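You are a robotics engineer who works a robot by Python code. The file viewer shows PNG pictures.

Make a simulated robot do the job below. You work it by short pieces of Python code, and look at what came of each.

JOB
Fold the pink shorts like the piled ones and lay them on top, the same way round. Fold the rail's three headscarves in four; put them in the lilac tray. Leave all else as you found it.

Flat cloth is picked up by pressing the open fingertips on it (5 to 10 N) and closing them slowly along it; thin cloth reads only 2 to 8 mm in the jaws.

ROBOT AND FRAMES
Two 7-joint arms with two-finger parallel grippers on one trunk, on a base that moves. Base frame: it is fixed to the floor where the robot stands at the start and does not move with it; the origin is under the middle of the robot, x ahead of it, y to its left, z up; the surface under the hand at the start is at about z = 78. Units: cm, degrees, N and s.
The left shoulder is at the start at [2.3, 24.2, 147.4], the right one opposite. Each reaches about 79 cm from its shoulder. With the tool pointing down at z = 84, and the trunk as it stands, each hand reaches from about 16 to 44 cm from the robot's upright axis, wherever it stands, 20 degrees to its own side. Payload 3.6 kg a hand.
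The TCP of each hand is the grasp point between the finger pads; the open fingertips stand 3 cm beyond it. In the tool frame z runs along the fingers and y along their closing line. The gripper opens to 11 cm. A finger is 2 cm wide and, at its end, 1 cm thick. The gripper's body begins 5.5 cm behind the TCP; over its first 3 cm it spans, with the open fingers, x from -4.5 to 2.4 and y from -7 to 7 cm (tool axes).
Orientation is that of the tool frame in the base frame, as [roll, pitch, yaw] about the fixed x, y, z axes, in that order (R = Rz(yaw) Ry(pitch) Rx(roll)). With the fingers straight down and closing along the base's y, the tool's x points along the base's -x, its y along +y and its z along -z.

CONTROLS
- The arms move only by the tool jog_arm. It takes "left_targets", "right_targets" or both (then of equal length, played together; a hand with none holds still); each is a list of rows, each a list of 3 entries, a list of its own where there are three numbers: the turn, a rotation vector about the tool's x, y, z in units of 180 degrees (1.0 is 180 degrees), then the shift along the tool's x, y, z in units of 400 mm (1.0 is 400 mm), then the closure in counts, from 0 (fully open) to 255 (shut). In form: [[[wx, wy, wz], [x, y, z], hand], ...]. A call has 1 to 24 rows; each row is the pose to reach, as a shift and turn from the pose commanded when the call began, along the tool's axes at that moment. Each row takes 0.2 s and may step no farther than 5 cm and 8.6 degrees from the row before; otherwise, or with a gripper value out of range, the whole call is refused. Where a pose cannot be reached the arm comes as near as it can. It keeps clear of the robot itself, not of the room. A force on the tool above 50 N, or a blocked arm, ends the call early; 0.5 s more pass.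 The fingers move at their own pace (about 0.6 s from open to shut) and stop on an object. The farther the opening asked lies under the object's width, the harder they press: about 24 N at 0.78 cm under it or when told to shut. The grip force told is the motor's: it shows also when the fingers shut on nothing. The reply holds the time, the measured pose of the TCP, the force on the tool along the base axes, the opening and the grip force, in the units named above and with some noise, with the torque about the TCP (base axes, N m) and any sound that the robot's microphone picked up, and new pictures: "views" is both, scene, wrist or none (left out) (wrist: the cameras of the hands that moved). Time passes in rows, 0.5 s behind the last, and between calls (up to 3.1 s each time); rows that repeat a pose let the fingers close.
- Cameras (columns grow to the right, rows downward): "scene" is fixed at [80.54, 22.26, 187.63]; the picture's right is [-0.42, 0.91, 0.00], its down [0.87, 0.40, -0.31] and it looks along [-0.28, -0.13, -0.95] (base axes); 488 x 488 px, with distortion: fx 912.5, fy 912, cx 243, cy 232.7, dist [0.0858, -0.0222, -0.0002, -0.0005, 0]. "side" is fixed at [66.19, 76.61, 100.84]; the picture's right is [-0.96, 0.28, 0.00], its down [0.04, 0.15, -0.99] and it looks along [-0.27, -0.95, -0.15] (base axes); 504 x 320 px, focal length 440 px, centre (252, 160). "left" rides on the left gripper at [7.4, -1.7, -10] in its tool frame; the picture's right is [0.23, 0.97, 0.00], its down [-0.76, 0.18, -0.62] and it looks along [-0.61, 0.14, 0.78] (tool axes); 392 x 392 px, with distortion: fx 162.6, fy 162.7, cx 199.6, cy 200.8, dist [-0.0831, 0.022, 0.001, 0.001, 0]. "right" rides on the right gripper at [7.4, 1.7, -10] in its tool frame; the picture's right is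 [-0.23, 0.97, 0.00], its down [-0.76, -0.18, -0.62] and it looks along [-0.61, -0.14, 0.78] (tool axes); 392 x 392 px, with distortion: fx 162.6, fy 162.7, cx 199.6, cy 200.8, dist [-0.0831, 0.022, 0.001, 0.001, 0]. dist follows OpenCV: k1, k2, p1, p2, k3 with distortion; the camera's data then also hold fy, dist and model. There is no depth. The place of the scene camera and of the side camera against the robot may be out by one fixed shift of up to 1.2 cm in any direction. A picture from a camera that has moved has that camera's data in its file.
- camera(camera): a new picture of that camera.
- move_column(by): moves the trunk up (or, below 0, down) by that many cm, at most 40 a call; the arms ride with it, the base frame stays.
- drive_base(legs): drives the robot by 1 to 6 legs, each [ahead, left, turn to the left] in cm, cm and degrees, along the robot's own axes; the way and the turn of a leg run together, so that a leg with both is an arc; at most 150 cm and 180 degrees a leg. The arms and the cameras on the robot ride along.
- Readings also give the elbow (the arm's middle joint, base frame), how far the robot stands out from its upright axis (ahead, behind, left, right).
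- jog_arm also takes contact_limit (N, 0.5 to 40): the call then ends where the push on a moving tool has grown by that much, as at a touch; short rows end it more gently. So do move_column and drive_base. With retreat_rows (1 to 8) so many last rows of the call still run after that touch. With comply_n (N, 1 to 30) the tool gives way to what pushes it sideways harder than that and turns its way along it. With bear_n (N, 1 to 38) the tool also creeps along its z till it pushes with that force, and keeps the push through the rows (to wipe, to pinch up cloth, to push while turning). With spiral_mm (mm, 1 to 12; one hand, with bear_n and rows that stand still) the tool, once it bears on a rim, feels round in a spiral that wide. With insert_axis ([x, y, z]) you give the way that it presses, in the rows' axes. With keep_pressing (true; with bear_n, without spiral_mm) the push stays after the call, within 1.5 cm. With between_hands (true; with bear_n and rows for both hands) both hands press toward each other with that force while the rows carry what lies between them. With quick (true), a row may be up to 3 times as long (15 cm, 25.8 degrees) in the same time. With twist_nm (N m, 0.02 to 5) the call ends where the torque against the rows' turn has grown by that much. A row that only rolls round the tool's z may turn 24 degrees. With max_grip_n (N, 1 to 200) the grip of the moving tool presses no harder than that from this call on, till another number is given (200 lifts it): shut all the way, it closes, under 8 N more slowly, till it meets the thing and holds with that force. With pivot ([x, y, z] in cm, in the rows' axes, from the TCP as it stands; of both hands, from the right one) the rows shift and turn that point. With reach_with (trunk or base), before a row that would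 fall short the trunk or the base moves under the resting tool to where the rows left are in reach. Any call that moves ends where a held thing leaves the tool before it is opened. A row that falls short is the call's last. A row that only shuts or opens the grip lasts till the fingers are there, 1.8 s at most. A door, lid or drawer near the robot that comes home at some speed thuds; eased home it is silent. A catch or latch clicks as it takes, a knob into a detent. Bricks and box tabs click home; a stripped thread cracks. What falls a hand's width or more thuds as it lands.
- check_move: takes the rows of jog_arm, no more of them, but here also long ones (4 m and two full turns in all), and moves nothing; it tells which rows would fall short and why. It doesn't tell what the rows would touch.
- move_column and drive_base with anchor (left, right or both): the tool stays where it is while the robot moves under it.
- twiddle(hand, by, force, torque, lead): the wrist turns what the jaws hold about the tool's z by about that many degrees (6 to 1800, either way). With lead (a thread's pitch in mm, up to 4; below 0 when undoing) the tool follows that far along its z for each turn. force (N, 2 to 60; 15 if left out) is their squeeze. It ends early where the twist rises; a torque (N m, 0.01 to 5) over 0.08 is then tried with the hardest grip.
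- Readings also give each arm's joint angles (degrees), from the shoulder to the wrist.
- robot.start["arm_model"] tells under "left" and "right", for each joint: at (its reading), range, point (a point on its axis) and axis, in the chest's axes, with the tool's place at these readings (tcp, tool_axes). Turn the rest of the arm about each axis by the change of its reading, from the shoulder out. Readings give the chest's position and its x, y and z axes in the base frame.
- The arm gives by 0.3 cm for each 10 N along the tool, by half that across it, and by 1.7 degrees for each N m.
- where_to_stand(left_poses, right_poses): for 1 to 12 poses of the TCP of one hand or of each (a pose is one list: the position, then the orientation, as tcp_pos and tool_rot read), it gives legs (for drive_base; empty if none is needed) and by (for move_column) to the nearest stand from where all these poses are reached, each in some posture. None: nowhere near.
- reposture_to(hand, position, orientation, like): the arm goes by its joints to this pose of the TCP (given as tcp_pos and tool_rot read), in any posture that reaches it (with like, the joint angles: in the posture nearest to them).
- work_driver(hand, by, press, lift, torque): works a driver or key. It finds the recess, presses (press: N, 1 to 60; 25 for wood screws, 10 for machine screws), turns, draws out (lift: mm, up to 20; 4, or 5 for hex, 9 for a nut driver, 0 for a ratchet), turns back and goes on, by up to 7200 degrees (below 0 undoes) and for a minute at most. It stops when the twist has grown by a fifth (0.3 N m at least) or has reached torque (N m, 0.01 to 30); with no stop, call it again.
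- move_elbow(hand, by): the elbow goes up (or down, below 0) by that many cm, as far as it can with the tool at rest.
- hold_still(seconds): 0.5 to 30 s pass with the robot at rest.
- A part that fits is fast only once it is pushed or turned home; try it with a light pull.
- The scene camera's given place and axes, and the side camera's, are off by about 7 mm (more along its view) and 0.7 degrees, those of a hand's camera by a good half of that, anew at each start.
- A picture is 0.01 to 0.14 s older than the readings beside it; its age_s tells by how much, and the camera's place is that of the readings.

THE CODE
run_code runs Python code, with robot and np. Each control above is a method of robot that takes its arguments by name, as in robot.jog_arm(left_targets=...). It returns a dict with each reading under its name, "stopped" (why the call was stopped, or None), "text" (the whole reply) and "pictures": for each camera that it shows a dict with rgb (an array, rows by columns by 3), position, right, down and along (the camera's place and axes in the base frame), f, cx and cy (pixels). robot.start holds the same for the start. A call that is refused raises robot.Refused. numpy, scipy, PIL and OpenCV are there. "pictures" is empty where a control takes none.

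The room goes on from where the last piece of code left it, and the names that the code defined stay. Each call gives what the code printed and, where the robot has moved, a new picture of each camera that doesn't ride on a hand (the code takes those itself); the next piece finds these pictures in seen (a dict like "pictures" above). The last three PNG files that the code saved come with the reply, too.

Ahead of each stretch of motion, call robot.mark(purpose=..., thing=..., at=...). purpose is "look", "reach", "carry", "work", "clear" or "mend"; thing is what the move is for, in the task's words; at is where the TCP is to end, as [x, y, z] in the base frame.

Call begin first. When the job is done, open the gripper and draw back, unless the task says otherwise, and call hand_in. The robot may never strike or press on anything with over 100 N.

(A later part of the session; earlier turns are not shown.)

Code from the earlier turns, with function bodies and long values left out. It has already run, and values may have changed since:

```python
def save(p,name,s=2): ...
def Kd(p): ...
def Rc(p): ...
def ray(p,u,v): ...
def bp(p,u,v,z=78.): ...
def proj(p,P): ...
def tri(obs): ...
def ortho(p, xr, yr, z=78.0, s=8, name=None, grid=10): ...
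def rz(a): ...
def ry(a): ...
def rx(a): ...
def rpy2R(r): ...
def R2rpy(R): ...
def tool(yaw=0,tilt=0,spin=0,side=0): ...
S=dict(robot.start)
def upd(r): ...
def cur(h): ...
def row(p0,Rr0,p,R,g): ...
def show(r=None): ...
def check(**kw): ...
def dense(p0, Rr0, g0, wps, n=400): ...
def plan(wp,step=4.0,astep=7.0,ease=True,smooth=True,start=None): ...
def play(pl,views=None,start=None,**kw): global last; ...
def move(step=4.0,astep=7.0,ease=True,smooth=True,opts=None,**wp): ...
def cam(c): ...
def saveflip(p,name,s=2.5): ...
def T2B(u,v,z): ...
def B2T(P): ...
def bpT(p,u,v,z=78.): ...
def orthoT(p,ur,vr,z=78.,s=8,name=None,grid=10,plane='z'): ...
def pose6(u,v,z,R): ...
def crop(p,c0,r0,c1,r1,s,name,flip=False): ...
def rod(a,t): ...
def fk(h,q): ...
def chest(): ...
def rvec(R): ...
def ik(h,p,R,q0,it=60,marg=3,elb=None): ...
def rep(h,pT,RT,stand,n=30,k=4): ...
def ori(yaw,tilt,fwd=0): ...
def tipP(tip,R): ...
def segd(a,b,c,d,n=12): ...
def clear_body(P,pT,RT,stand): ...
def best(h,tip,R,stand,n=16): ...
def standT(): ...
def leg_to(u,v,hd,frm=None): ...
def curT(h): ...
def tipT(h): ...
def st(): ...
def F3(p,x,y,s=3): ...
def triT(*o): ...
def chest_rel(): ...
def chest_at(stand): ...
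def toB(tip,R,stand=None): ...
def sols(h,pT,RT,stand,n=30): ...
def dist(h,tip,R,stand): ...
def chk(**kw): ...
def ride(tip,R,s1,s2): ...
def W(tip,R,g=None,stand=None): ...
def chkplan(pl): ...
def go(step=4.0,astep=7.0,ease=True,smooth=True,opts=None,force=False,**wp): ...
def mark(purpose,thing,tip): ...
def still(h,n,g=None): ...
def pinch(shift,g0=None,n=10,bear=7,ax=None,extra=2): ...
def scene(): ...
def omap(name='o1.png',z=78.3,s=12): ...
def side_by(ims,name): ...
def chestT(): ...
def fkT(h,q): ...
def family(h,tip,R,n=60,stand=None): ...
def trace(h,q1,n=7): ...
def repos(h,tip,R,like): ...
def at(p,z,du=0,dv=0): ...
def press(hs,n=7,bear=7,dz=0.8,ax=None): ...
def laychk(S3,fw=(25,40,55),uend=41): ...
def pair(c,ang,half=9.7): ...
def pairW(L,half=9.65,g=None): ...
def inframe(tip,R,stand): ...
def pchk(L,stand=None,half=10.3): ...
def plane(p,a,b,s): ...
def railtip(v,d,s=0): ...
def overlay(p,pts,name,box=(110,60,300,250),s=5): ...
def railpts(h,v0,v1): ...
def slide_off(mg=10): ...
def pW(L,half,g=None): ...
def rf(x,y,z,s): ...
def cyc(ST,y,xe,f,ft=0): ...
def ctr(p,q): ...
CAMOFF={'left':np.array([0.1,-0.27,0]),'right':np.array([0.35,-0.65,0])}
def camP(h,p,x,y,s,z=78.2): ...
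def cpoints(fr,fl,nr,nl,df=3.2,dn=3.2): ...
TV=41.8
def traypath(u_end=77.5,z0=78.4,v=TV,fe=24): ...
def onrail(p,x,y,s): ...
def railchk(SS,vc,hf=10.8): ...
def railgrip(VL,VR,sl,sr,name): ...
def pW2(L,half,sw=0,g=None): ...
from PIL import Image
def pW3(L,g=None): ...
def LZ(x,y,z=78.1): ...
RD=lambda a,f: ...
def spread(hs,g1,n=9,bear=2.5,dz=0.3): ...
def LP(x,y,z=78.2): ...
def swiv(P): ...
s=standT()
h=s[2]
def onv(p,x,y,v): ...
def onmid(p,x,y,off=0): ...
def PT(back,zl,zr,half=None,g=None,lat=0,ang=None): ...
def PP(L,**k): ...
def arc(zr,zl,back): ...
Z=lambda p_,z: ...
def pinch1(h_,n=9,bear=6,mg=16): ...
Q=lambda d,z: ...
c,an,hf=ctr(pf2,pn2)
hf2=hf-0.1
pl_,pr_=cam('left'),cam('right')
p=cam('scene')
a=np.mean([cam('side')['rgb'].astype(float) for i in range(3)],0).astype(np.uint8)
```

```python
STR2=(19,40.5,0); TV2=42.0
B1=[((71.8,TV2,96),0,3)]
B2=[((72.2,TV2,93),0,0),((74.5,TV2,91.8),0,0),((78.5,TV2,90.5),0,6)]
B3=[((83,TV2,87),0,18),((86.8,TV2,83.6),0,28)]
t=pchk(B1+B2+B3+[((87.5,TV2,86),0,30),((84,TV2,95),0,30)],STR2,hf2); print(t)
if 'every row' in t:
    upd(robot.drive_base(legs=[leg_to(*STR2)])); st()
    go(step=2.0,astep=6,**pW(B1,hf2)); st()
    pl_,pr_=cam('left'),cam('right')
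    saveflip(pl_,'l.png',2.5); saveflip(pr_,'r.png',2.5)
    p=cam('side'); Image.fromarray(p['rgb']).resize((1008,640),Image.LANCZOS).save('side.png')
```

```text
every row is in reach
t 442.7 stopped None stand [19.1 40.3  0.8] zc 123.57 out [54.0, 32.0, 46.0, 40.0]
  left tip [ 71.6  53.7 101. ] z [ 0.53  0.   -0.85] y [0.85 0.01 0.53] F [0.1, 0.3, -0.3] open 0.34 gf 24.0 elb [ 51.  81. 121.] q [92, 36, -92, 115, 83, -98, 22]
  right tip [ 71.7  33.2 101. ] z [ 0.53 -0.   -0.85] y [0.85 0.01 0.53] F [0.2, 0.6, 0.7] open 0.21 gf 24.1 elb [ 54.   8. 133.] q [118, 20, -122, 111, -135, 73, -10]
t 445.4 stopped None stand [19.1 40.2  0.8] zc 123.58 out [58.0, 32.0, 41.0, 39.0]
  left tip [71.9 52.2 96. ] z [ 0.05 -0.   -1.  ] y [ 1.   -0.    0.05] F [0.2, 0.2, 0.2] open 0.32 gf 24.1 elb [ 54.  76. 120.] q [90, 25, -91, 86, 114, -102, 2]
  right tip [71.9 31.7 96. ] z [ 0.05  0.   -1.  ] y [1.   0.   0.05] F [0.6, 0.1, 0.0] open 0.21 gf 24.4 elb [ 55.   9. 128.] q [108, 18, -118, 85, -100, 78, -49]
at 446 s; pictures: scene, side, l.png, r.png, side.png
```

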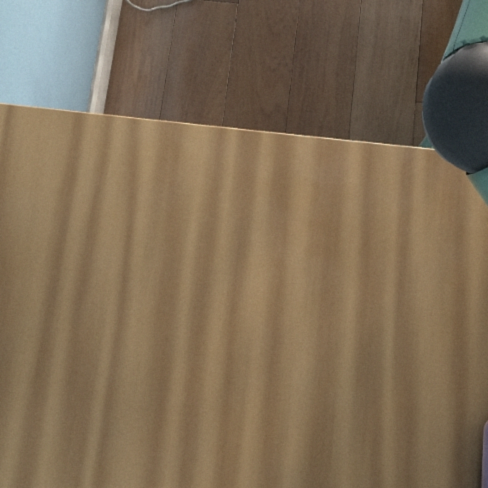

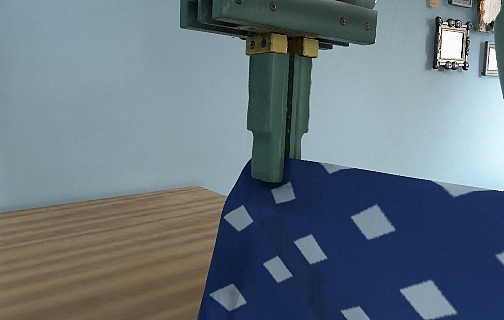

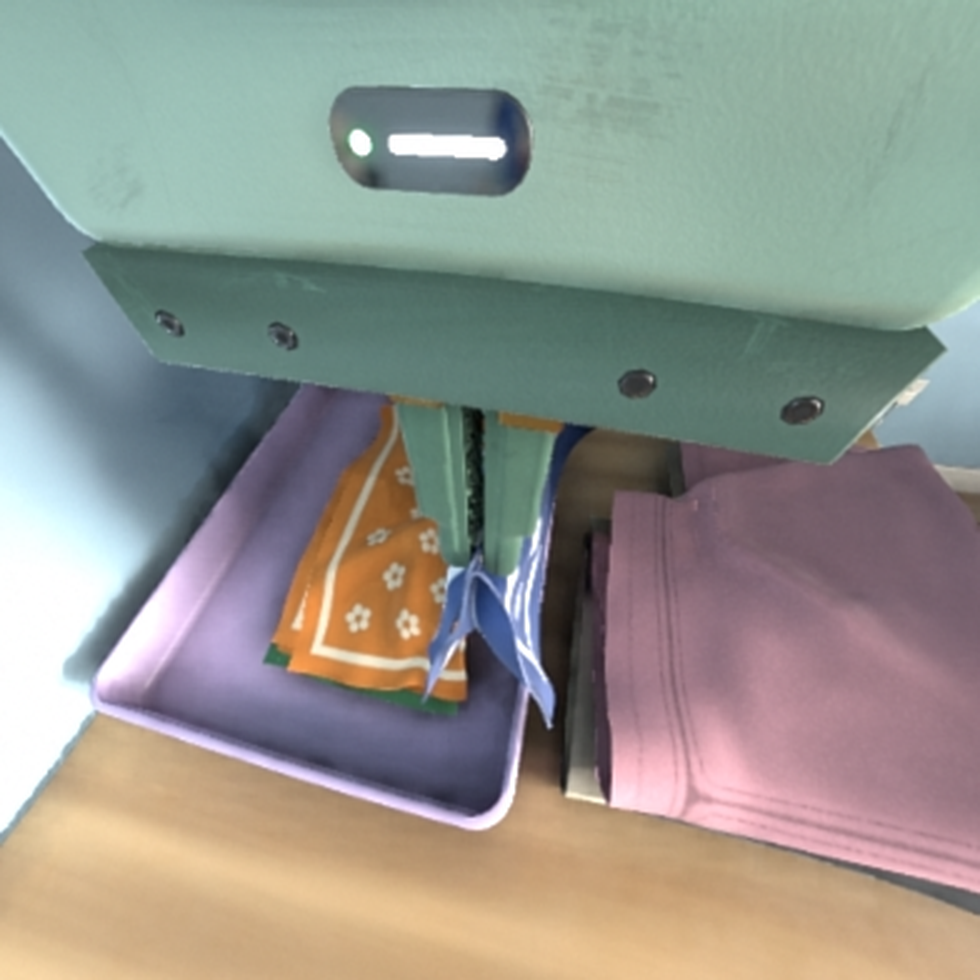

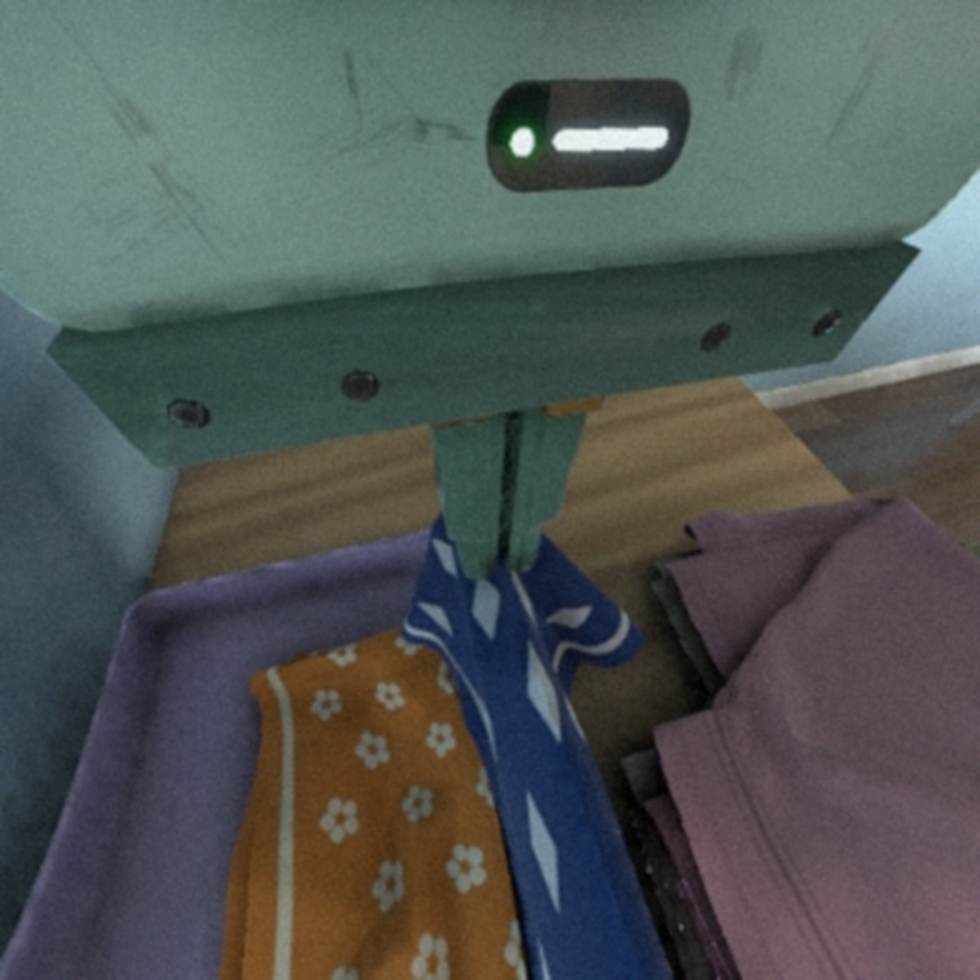

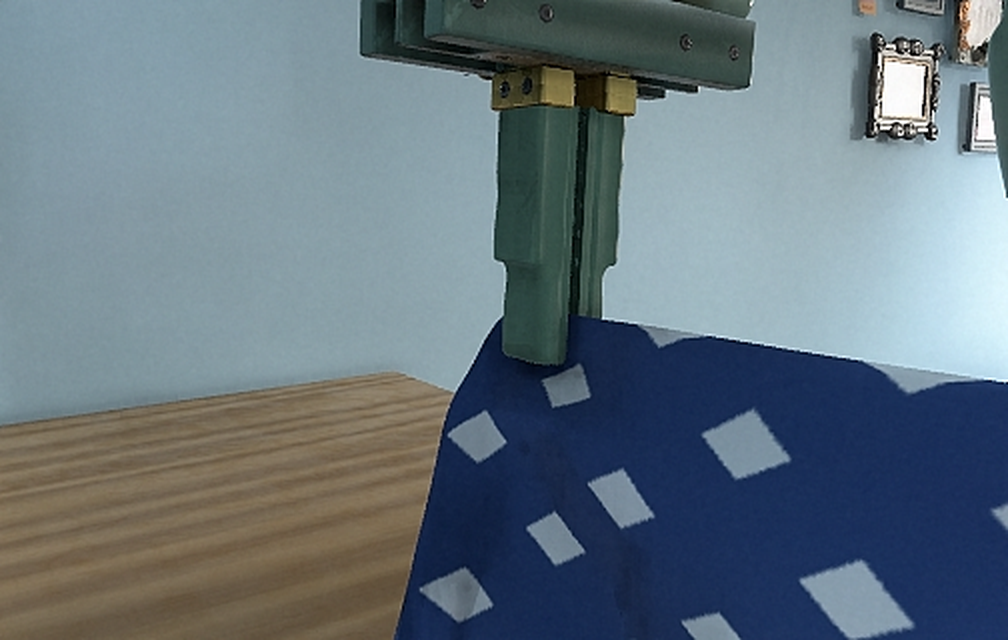

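```python
print([camP('right',pr_,403,632,2.5,z_).round(1) for z_ in (84,85,86)], 'orange NR',[camP('right',pr_,400,630,2.5,z_).round(1) for z_ in (81,82)],[camP('right',pr_,250,678,2.5,z_).round(1) for z_ in (81,82)])
B2=[((71.0,TV2,94),0,-8),((71.2,TV2,91.9),0,-11),((74,TV2,91.2),0,-9),((78,TV2,90.3),0,0)]
go(step=1.2,astep=5,opts=dict(contact_limit=6),**pW(B2,hf2)); st()
pl_,pr_=cam('left'),cam('right')
saveflip(pl_,'l.png',2.5); saveflip(pr_,'r.png',2.5)
p=cam('side'); Image.fromarray(p['rgb']).resize((1008,640),Image.LANCZOS).save('side.png')
```

```text
[array([77.7, 30.1, 84. ]), array([77.5, 30.4, 85. ]), array([77.3, 30.8, 86. ])] orange NR [array([78.3, 28.8, 81. ]), array([78.2, 29.2, 82. ])] [array([88.7, 29.8, 81. ]), array([88.2, 30.1, 82. ])]
t 450.4 stopped None stand [19.1 40.2  0.8] zc 123.58 out [65.0, 32.0, 35.0, 34.0]
  left tip [77.9 52.3 90.3] z [-0.01  0.   -1.  ] y [ 1.   -0.   -0.01] F [0.0, 0.2, 0.1] open 0.32 gf 23.8 elb [ 55.  69. 117.] q [84, 13, -89, 55, 112, -98, -18]
  right tip [77.9 31.8 90.3] z [-0. -0. -1.] y [ 1. -0.  0.] F [0.1, -0.1, 0.4] open 0.21 gf 23.9 elb [ 56.  15. 122.] q [97, 8, -119, 55, -94, 80, -69]
at 451 s; pictures: scene, side, l.png, r.png, side.png
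```

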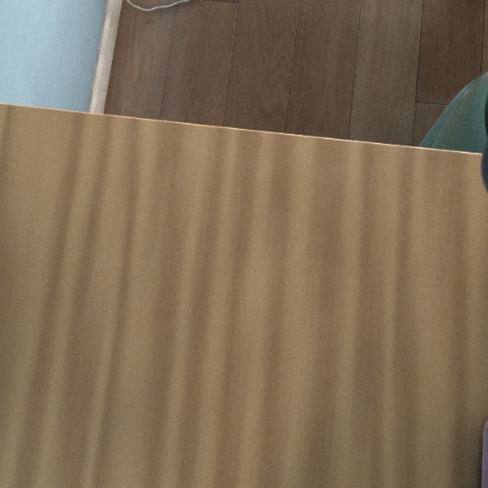

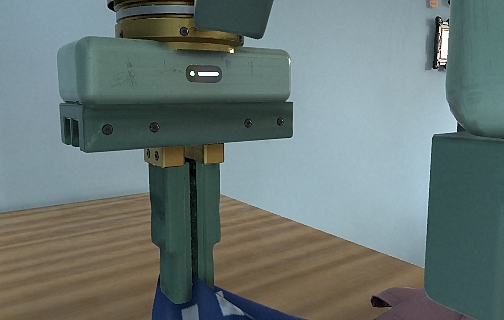

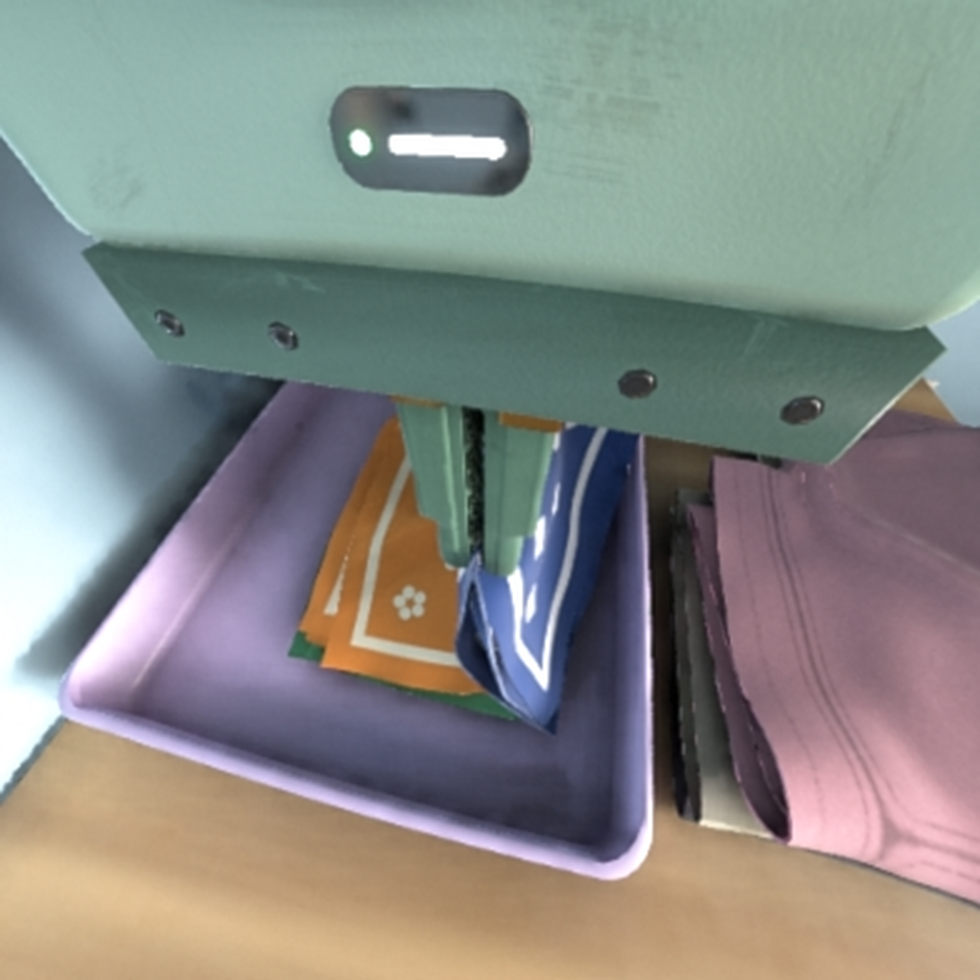

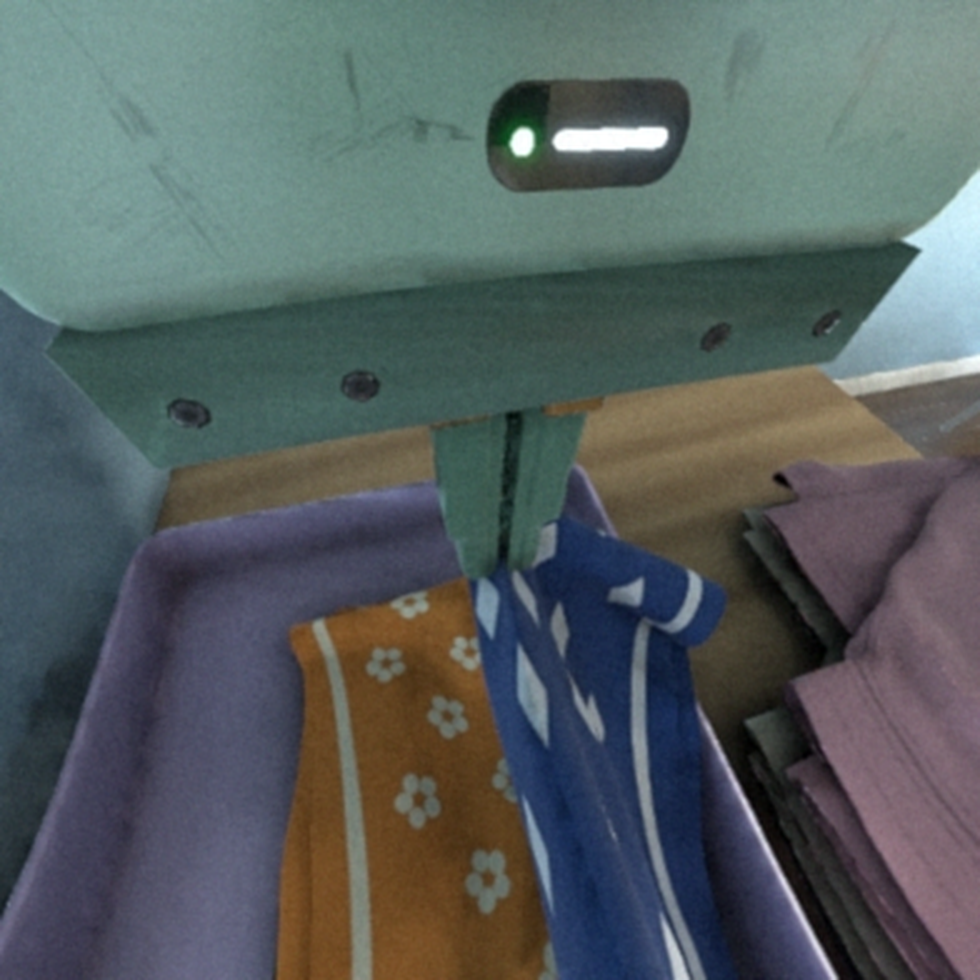

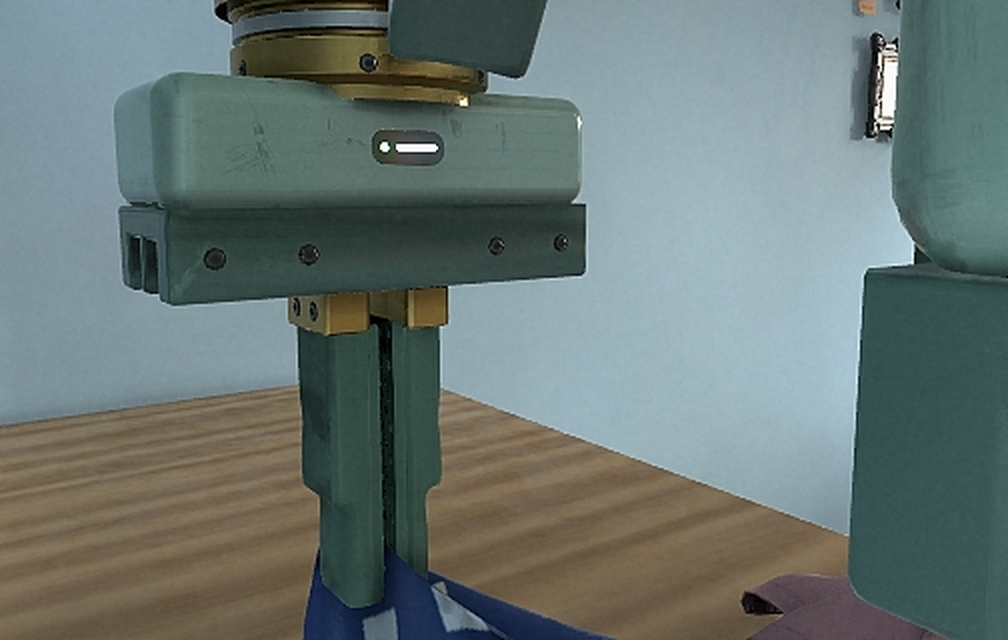

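```python
import inspect
print(standT(), tipT('left'), tipT('right'), hf2, TV2)
for c in ['left','right','scene']:
    p=cam(c)
    from PIL import Image
    im=Image.fromarray(p['rgb'].astype('uint8'))
    im=im.resize((im.width*2,im.height*2),Image.LANCZOS)
    im.save(f'/tmp/{c}_now.png')
```

```text
[19.07442494 40.24580616  0.8       ] [77.93897178 52.27210029 90.29004569] [77.89319996 31.77594204 90.31000457] 10.219894500215576 42.0
at 451 s; pictures: left_now.png, right_now.png, scene_now.png
```

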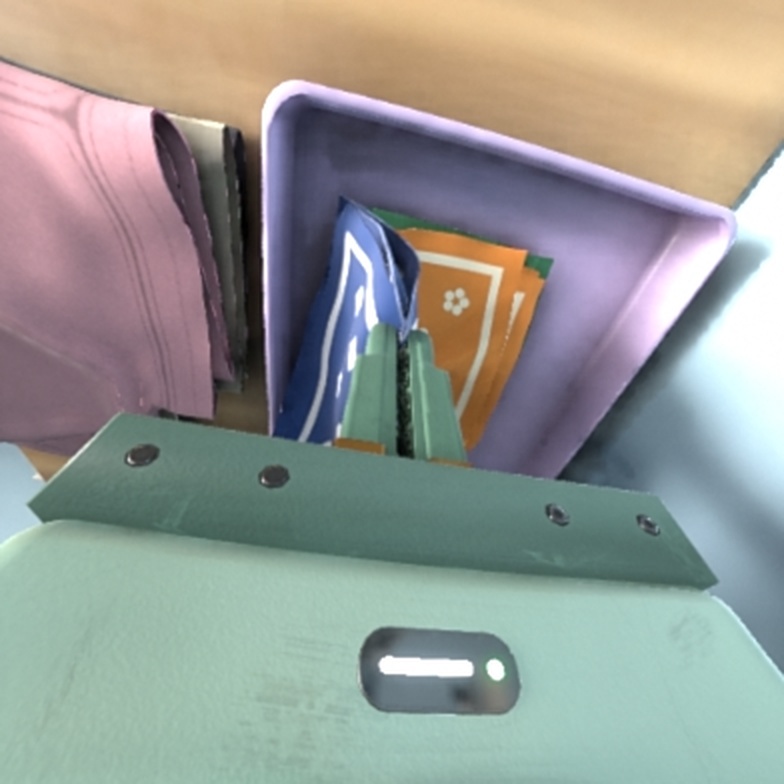

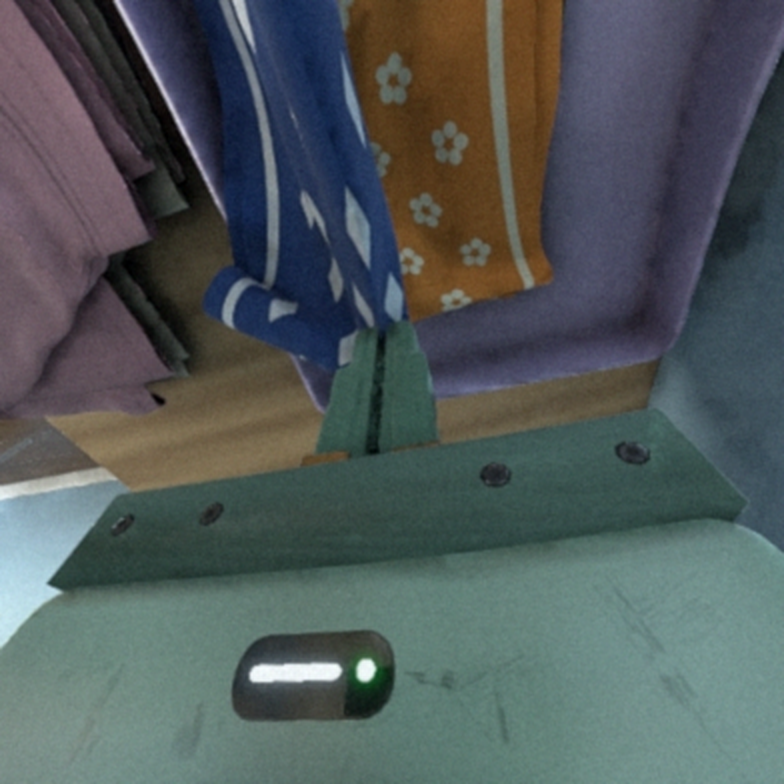

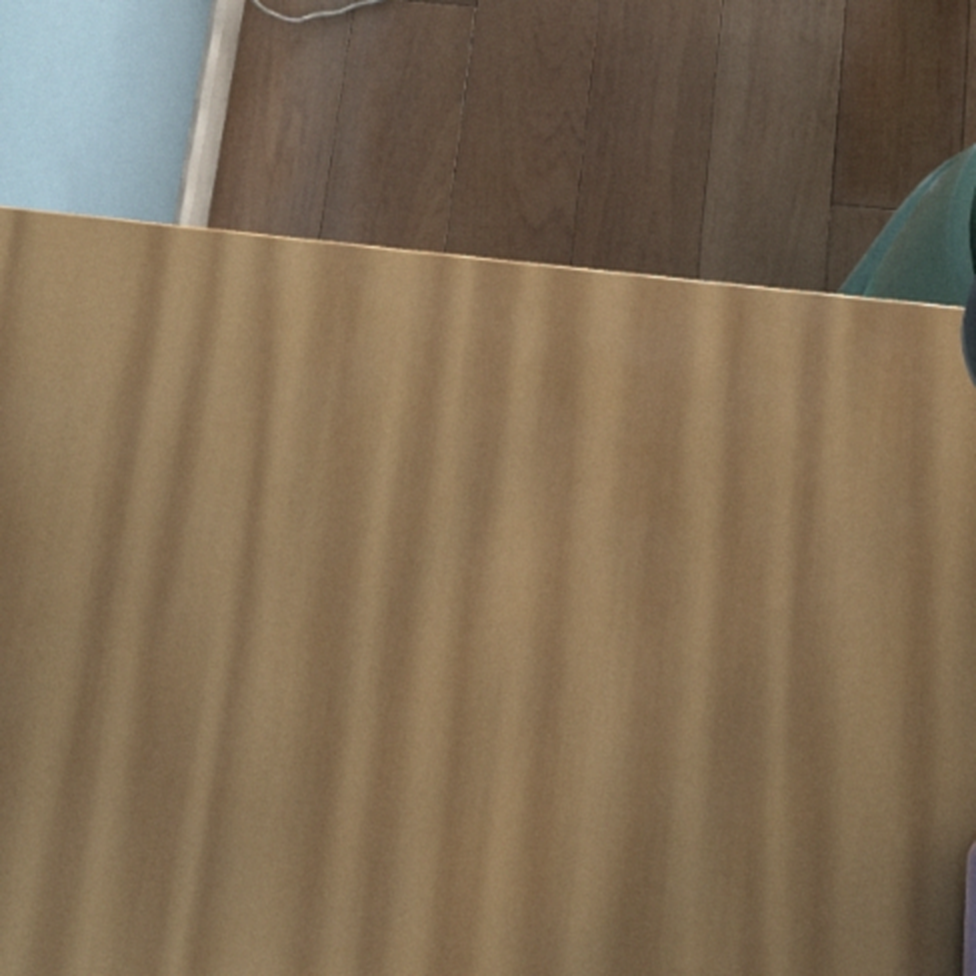

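```python
for uf,f in [(88,30),(87.5,28),(88,33),(88.5,35)]:
    wp=pW([((83.5,TV2,87.3),0,18),((uf,TV2,84.0),0,f)],hf2)
    print(uf,f,chkplan(plan(wp,1.3,7,True,True))[:300])
```

```text
88 30 every row is in reach
87.5 28 every row is in reach
88 33 every row is in reach
88.5 35 every row is in reach
at 451 s; pictures: scene, side
```

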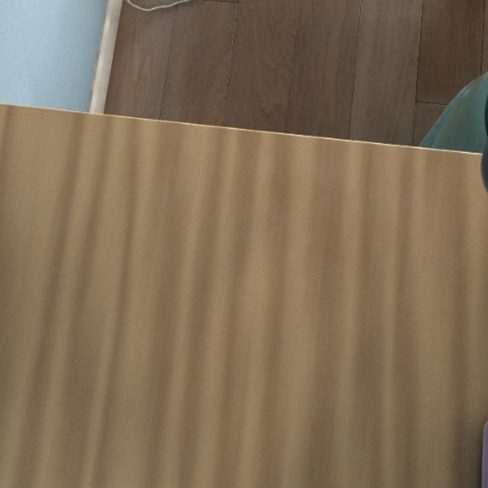

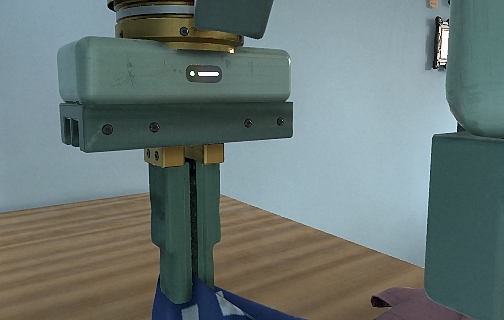

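```python
mark('carry','blue headscarf',(88,TV2,84.0))
r=go(step=1.3,opts=dict(contact_limit=6),**pW([((83.5,TV2,87.3),0,18),((88,TV2,84.0),0,30)],hf2))
st()
pl_=cam('left');pr_=cam('right');ps_=cam('side')
saveflip(pl_,'l.png');saveflip(pr_,'r.png');save(ps_['rgb'],'s.png',2)
```

```text
t 455.4 stopped None stand [19.1 40.2  0.8] zc 123.57 out [70.0, 32.0, 33.0, 32.0]
  left tip [88.  52.1 84. ] z [ 0.5   0.   -0.86] y [ 0.86 -0.    0.5 ] F [0.0, 0.2, 0.2] open 0.32 gf 23.4 elb [ 54.  67. 112.] q [76, 9, -93, 46, 70, -59, -24]
  right tip [88.1 31.7 84. ] z [ 0.5   0.   -0.86] y [ 0.86 -0.    0.5 ] F [0.0, 0.3, 0.3] open 0.21 gf 23.7 elb [ 56.  17. 117.] q [86, 4, -122, 45, -115, 47, -42]
at 456 s; pictures: scene, side, l.png, r.png, s.png
```

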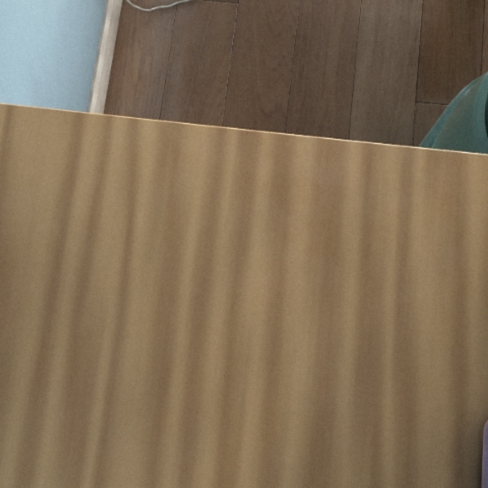

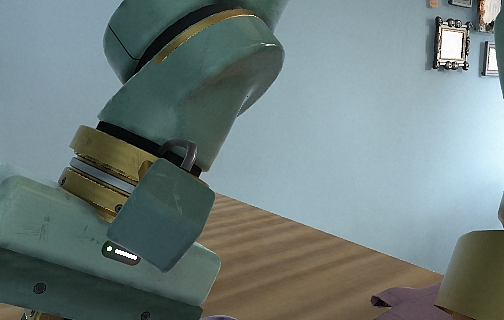

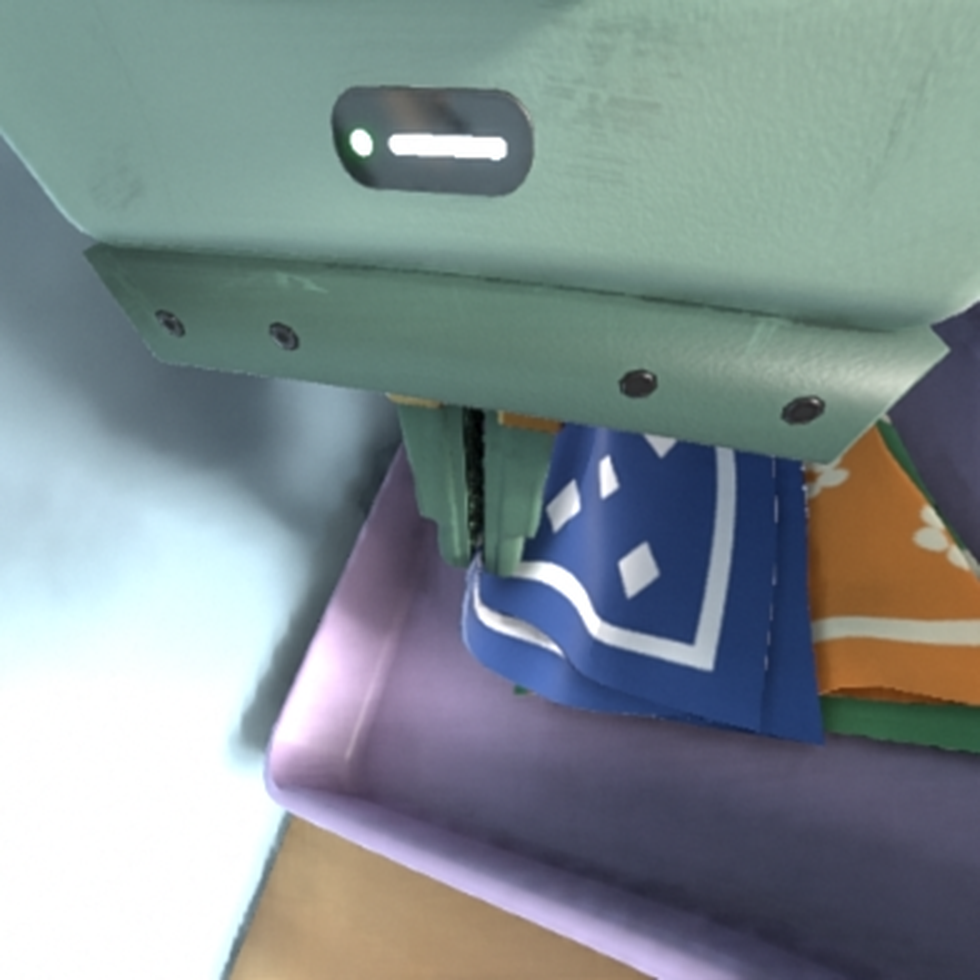

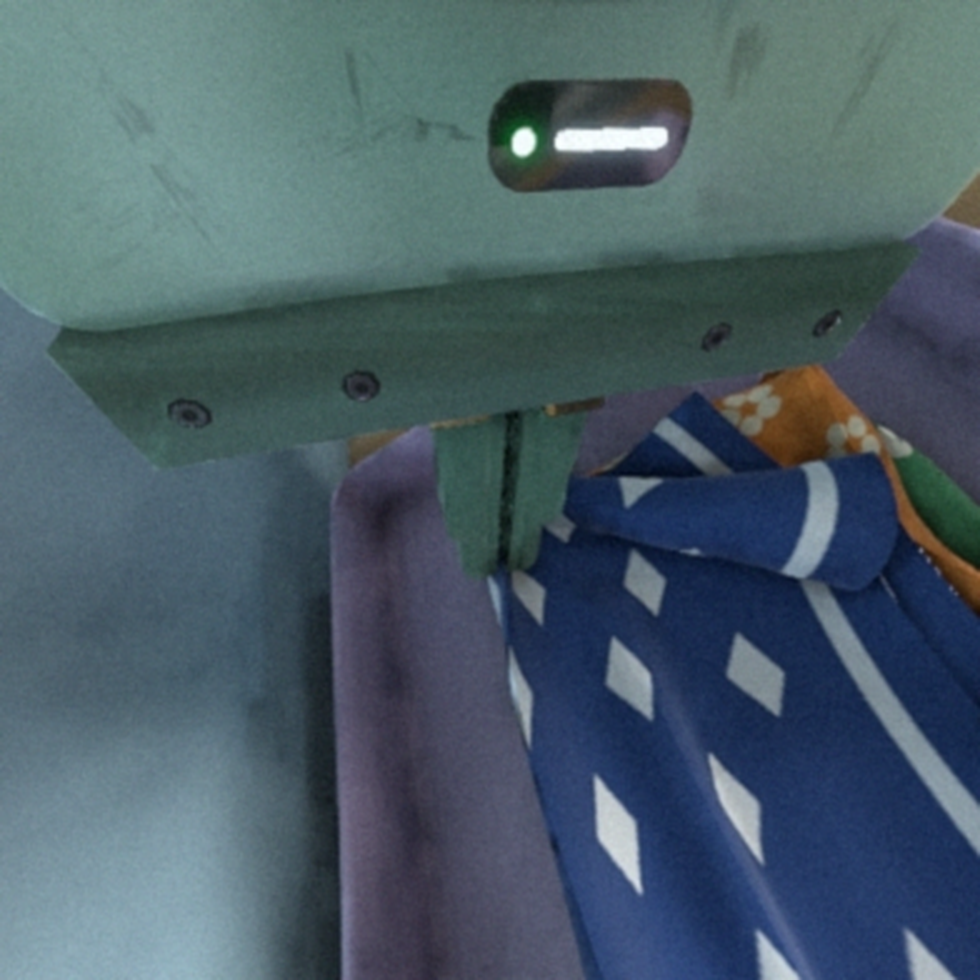

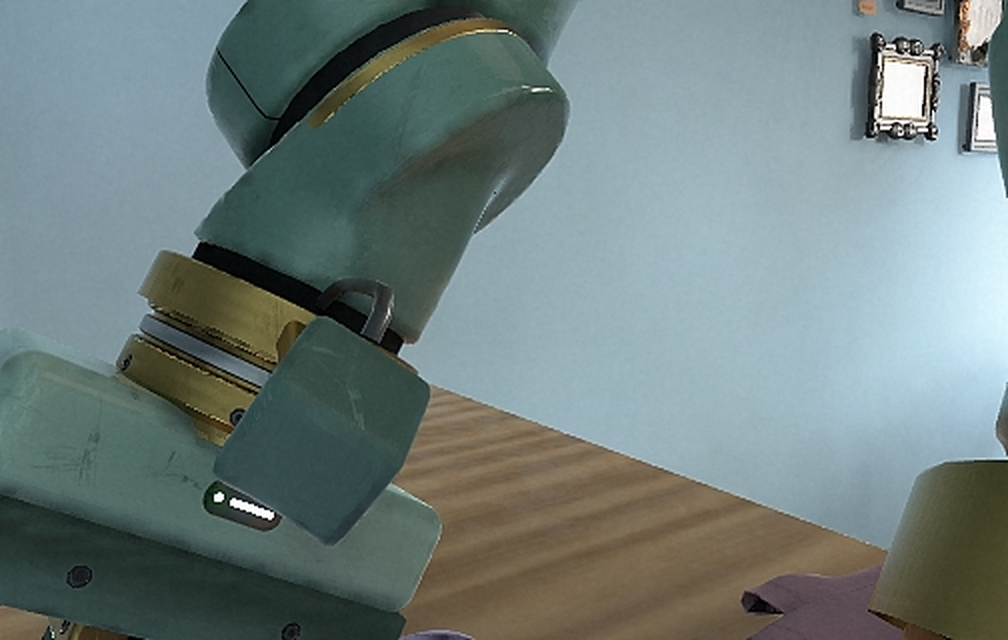

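```python
for n,(x,y) in dict(corner_low=(822,742),corner_top=(760,728),orange_near=(980,700),greenfar=(520,692),bulge=(465,640)).items():
    print('L',n,camP('left',pl_,x,y,2.5,81.3).round(1))
for n,(x,y,z) in dict(lowcorner=(697,392,82.5),curl_out=(880,455,84),curl_in=(850,588,83.5),curl_base=(570,500,84),orange_c=(815,367,82),edge=(980,610,82),stripe=(800,575,83.5)).items():
    print('R',n,camP('right',pr_,x,y,2.5,z).round(1))
```

```text
L corner_low [78.9 57.1 81.4]
L corner_top [80.2 56.9 81.4]
L orange_near [76.  55.8 81.4]
L greenfar [87.  56.6 81.4]
L bulge [89.7 55.  81.4]
R lowcorner [79.3 29.3 82.8]
R curl_out [77.3 34.8 84.3]
R curl_in [79.7 37.3 83.8]
R curl_base [85.  31.8 84.3]
R orange_c [75.5 30.4 82.3]
R edge [77.3 38.5 82.3]
R stripe [80.5 36.6 83.8]
at 456 s; pictures: none, as the robot has not moved
```

```python
mark('clear','blue headscarf',(84,TV2,93))
r=go(step=0.6,opts=dict(contact_limit=5),**pW([((88.0,TV2,83.3),0,30)],hf2))
print(S.get('stopped'),tipT('left').round(1),tipT('right').round(1),S['left_wrist_force'],S['right_wrist_force'])
r=go(step=0.3,**pW([((88.7,TV2,83.7),0,30)],hf2,190))
print(S['left_opening'],S['right_opening'])
r=go(step=1.8,**pW([((88.3,TV2,86.5),0,30),((84,TV2,93),0,28)],hf2,190))
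st()
pl_=cam('left');pr_=cam('right')
saveflip(pl_,'l.png');saveflip(pr_,'r.png')
```

```text
None [88.  52.2 83.4] [88.  31.8 83.3] [-0.2, 0.3, 0.1] [0.3, 0.7, 0.5]
2.81 2.81
t 460.5 stopped None stand [19.1 40.3  0.8] zc 123.52 out [68.0, 32.0, 39.0, 36.0]
  left tip [84.1 52.2 93. ] z [ 0.47 -0.   -0.88] y [ 0.88 -0.    0.47] F [0.1, 0.3, 0.1] open 2.81 gf 0.1 elb [ 54.  73. 118.] q [85, 20, -93, 72, 80, -77, -8]
  right tip [84.1 31.9 93.1] z [ 0.47 -0.   -0.88] y [0.88 0.   0.47] F [0.1, 0.1, -0.1] open 2.81 gf 0.1 elb [ 56.  13. 125.] q [102, 12, -123, 72, -118, 58, -34]
at 460 s; pictures: scene, side, l.png, r.png
```

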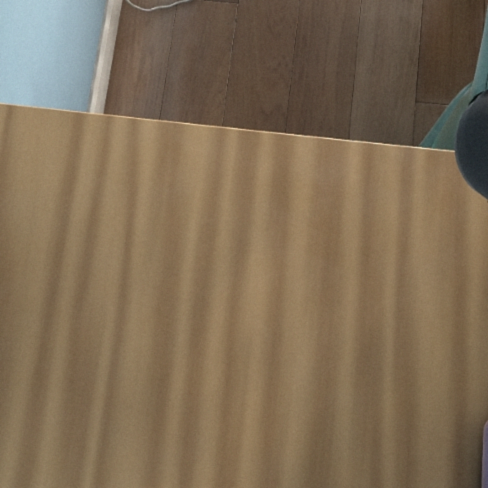

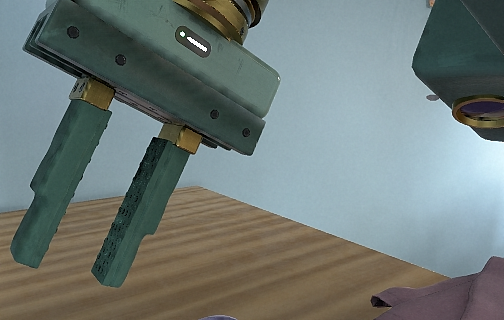

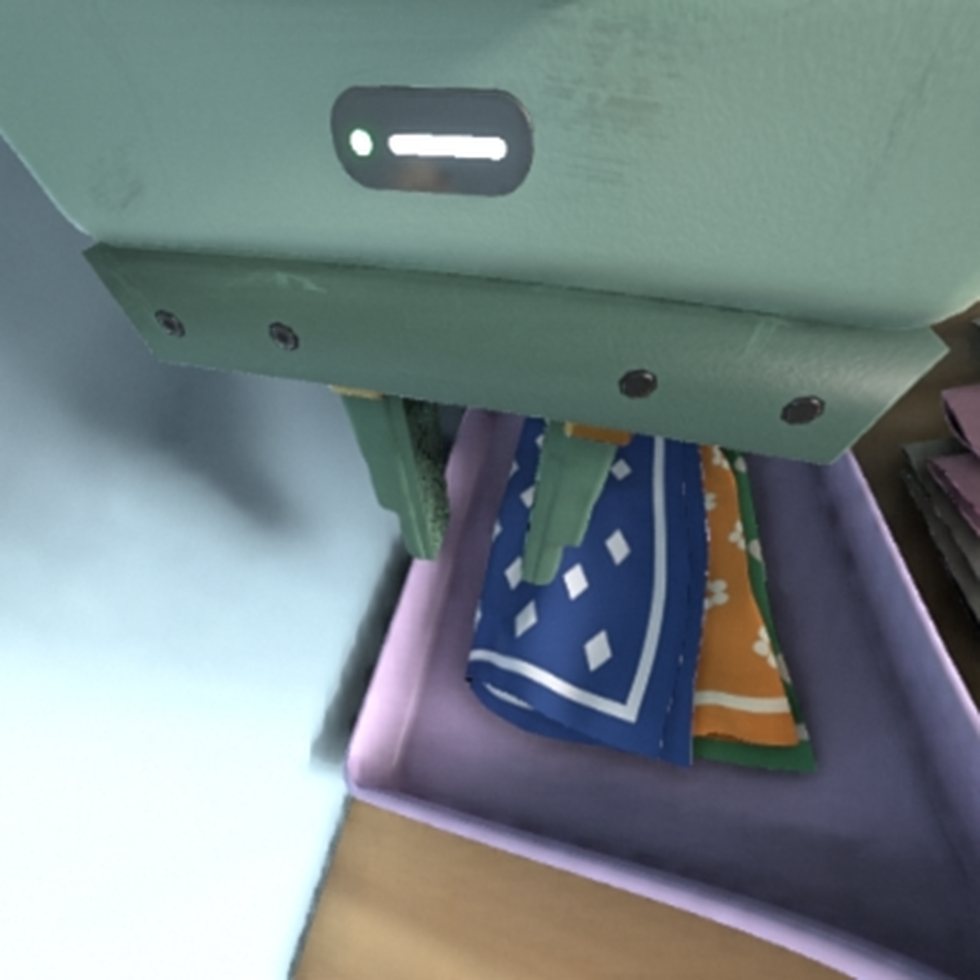

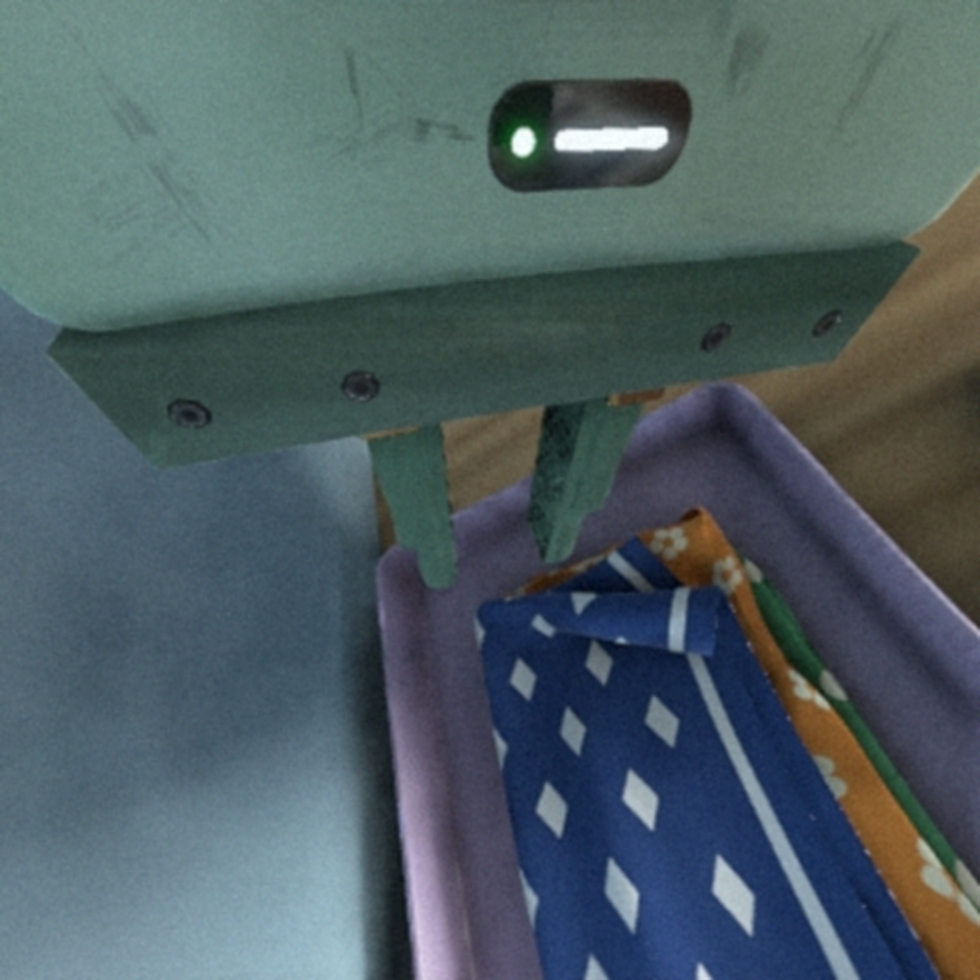

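```python
im=np.ascontiguousarray(pr_['rgb'][::-1,::-1])
crop=im[185:300,180:330]
save(crop,'crop.png',7)
for n,(x,y) in dict(lowcorner=(638,538),curl_out=(722,590),curl_in=(712,655),curl_base=(535,625),fold_corner=(480,605),orange_c=(703,510),stripe=(680,650),fold_mid=(590,595),edge=(800,740),fold=(510,800)).items():
    print('R',n,[camP('right',pr_,x,y,2.5,z).round(1) for z in (82.5,83.5,84.5)])
```

```text
R lowcorner [array([79.4, 29.9, 82.8]), array([79.4, 30.3, 83.8]), array([79.4, 30.7, 84.8])]
R curl_out [array([77. , 34.1, 82.8]), array([77.1, 34.3, 83.8]), array([77.2, 34.5, 84.8])]
R curl_in [array([78.9, 36.6, 82.8]), array([78.9, 36.7, 83.8]), array([79. , 36.8, 84.8])]
R curl_base [array([86.7, 32.1, 82.8]), array([86.4, 32.4, 83.8]), array([86.1, 32.7, 84.8])]
R fold_corner [array([89.7, 29.7, 82.8]), array([89.3, 30.1, 83.8]), array([88.9, 30.5, 84.8])]
R orange_c [array([75.6, 29.9, 82.8]), array([75.8, 30.3, 83.8]), array([76. , 30.7, 84.8])]
R stripe [array([80.1, 36. , 82.8]), array([80.1, 36.1, 83.8]), array([80.1, 36.2, 84.8])]
R fold_mid [array([83.1, 31.8, 82.8]), array([83. , 32.1, 83.8]), array([82.9, 32.4, 84.8])]
R edge [array([77.4, 40.7, 82.8]), array([77.5, 40.6, 83.8]), array([77.6, 40.5, 84.8])]
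R fold [array([90.6, 39.8, 82.8]), array([90.2, 39.8, 83.8]), array([89.7, 39.7, 84.8])]
at 460 s; pictures: crop.png
```

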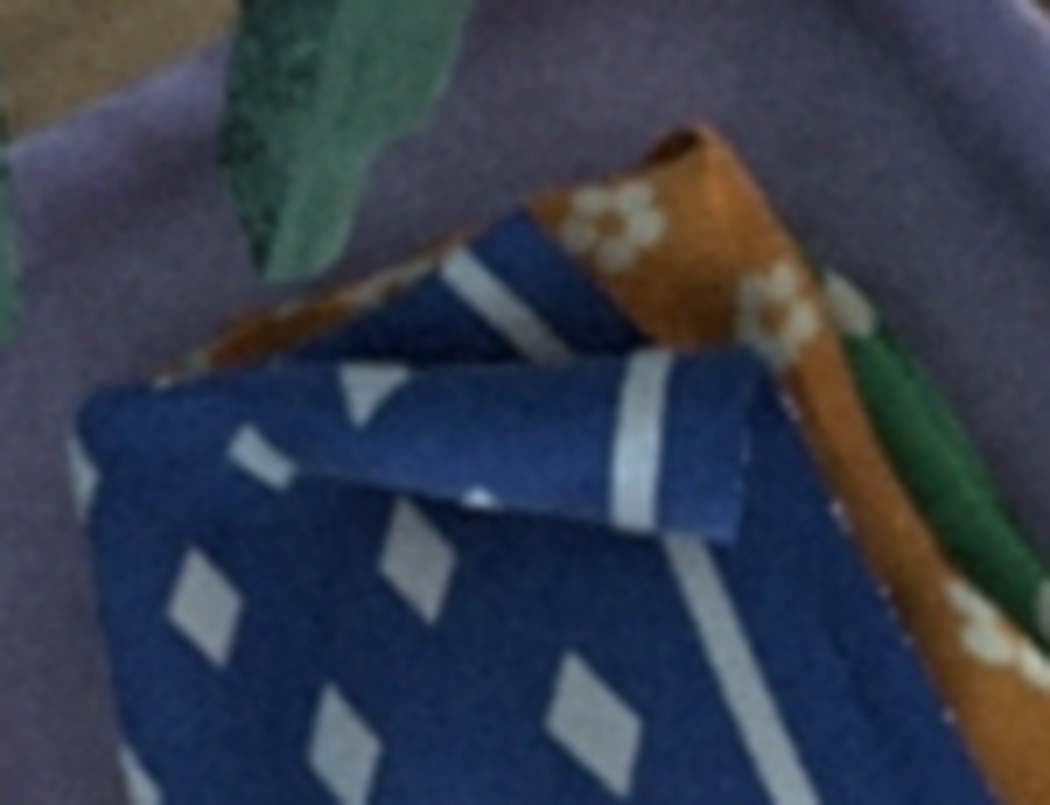

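```python
prA=pr_; RA=curT('right')[1].copy()
wp=dict(left=[W((76,62,102),RD(0,20),190)],right=[W((80.3,39.2,86.3),RD(-12,12),255)])
print(chkplan(plan(wp,2.0,7,True,True))[:300])
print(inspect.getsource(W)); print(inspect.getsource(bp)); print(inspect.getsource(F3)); print(CAMOFF)
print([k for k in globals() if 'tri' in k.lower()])
```

```text
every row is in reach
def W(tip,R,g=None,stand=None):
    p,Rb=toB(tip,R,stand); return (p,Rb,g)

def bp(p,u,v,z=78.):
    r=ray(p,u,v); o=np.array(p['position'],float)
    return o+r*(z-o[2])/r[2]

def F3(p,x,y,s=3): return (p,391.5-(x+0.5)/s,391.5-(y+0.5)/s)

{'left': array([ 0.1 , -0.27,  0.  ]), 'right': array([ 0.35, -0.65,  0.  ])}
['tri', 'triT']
at 460 s; pictures: scene, side
```

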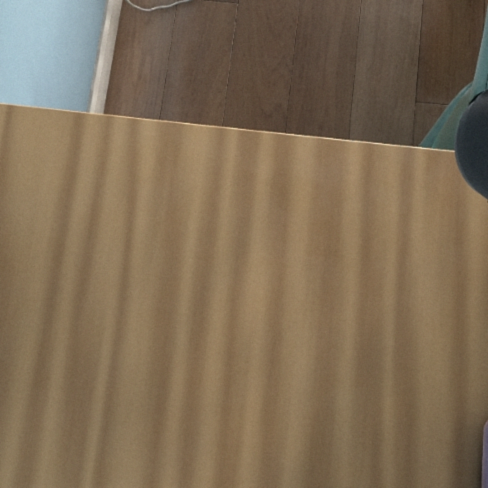

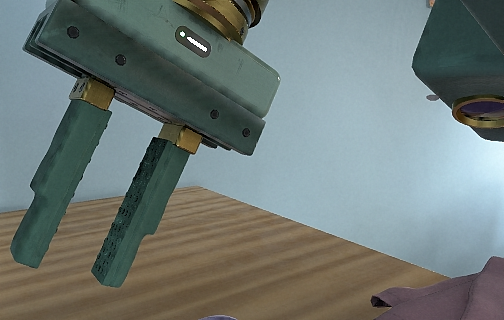

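```python
mark('mend','blue headscarf',(80.3,39.2,86.3))
wp=dict(left=[W((76,62,102),RD(0,20),0)],right=[W((80.3,39.2,86.3),RD(-12,12),255)])
r=go(step=2.0,**wp)
st()
pl_=cam('left');prB=cam('right'); RB=curT('right')[1].copy()
saveflip(pl_,'l.png');saveflip(prB,'r.png')
```

```text
t 462.8 stopped None stand [19.1 40.2  0.8] zc 123.66 out [66.0, 32.0, 50.0, 30.0]
  left tip [ 75.9  61.9 102.1] z [ 0.35  0.   -0.94] y [ 0.94 -0.    0.35] F [-0.1, 0.4, -0.1] open 11.0 gf 0.1 elb [ 49.  84. 124.] q [97, 42, -92, 98, 101, -92, -6]
  right tip [80.1 39.2 86.3] z [ 0.2  -0.04 -0.98] y [ 0.96 -0.2   0.2 ] F [0.5, -0.1, 0.2] open 0.0 gf 16.2 elb [ 56.  22. 119.] q [90, -6, -119, 43, -104, 71, -45]
at 463 s; pictures: scene, side, l.png, r.png
```

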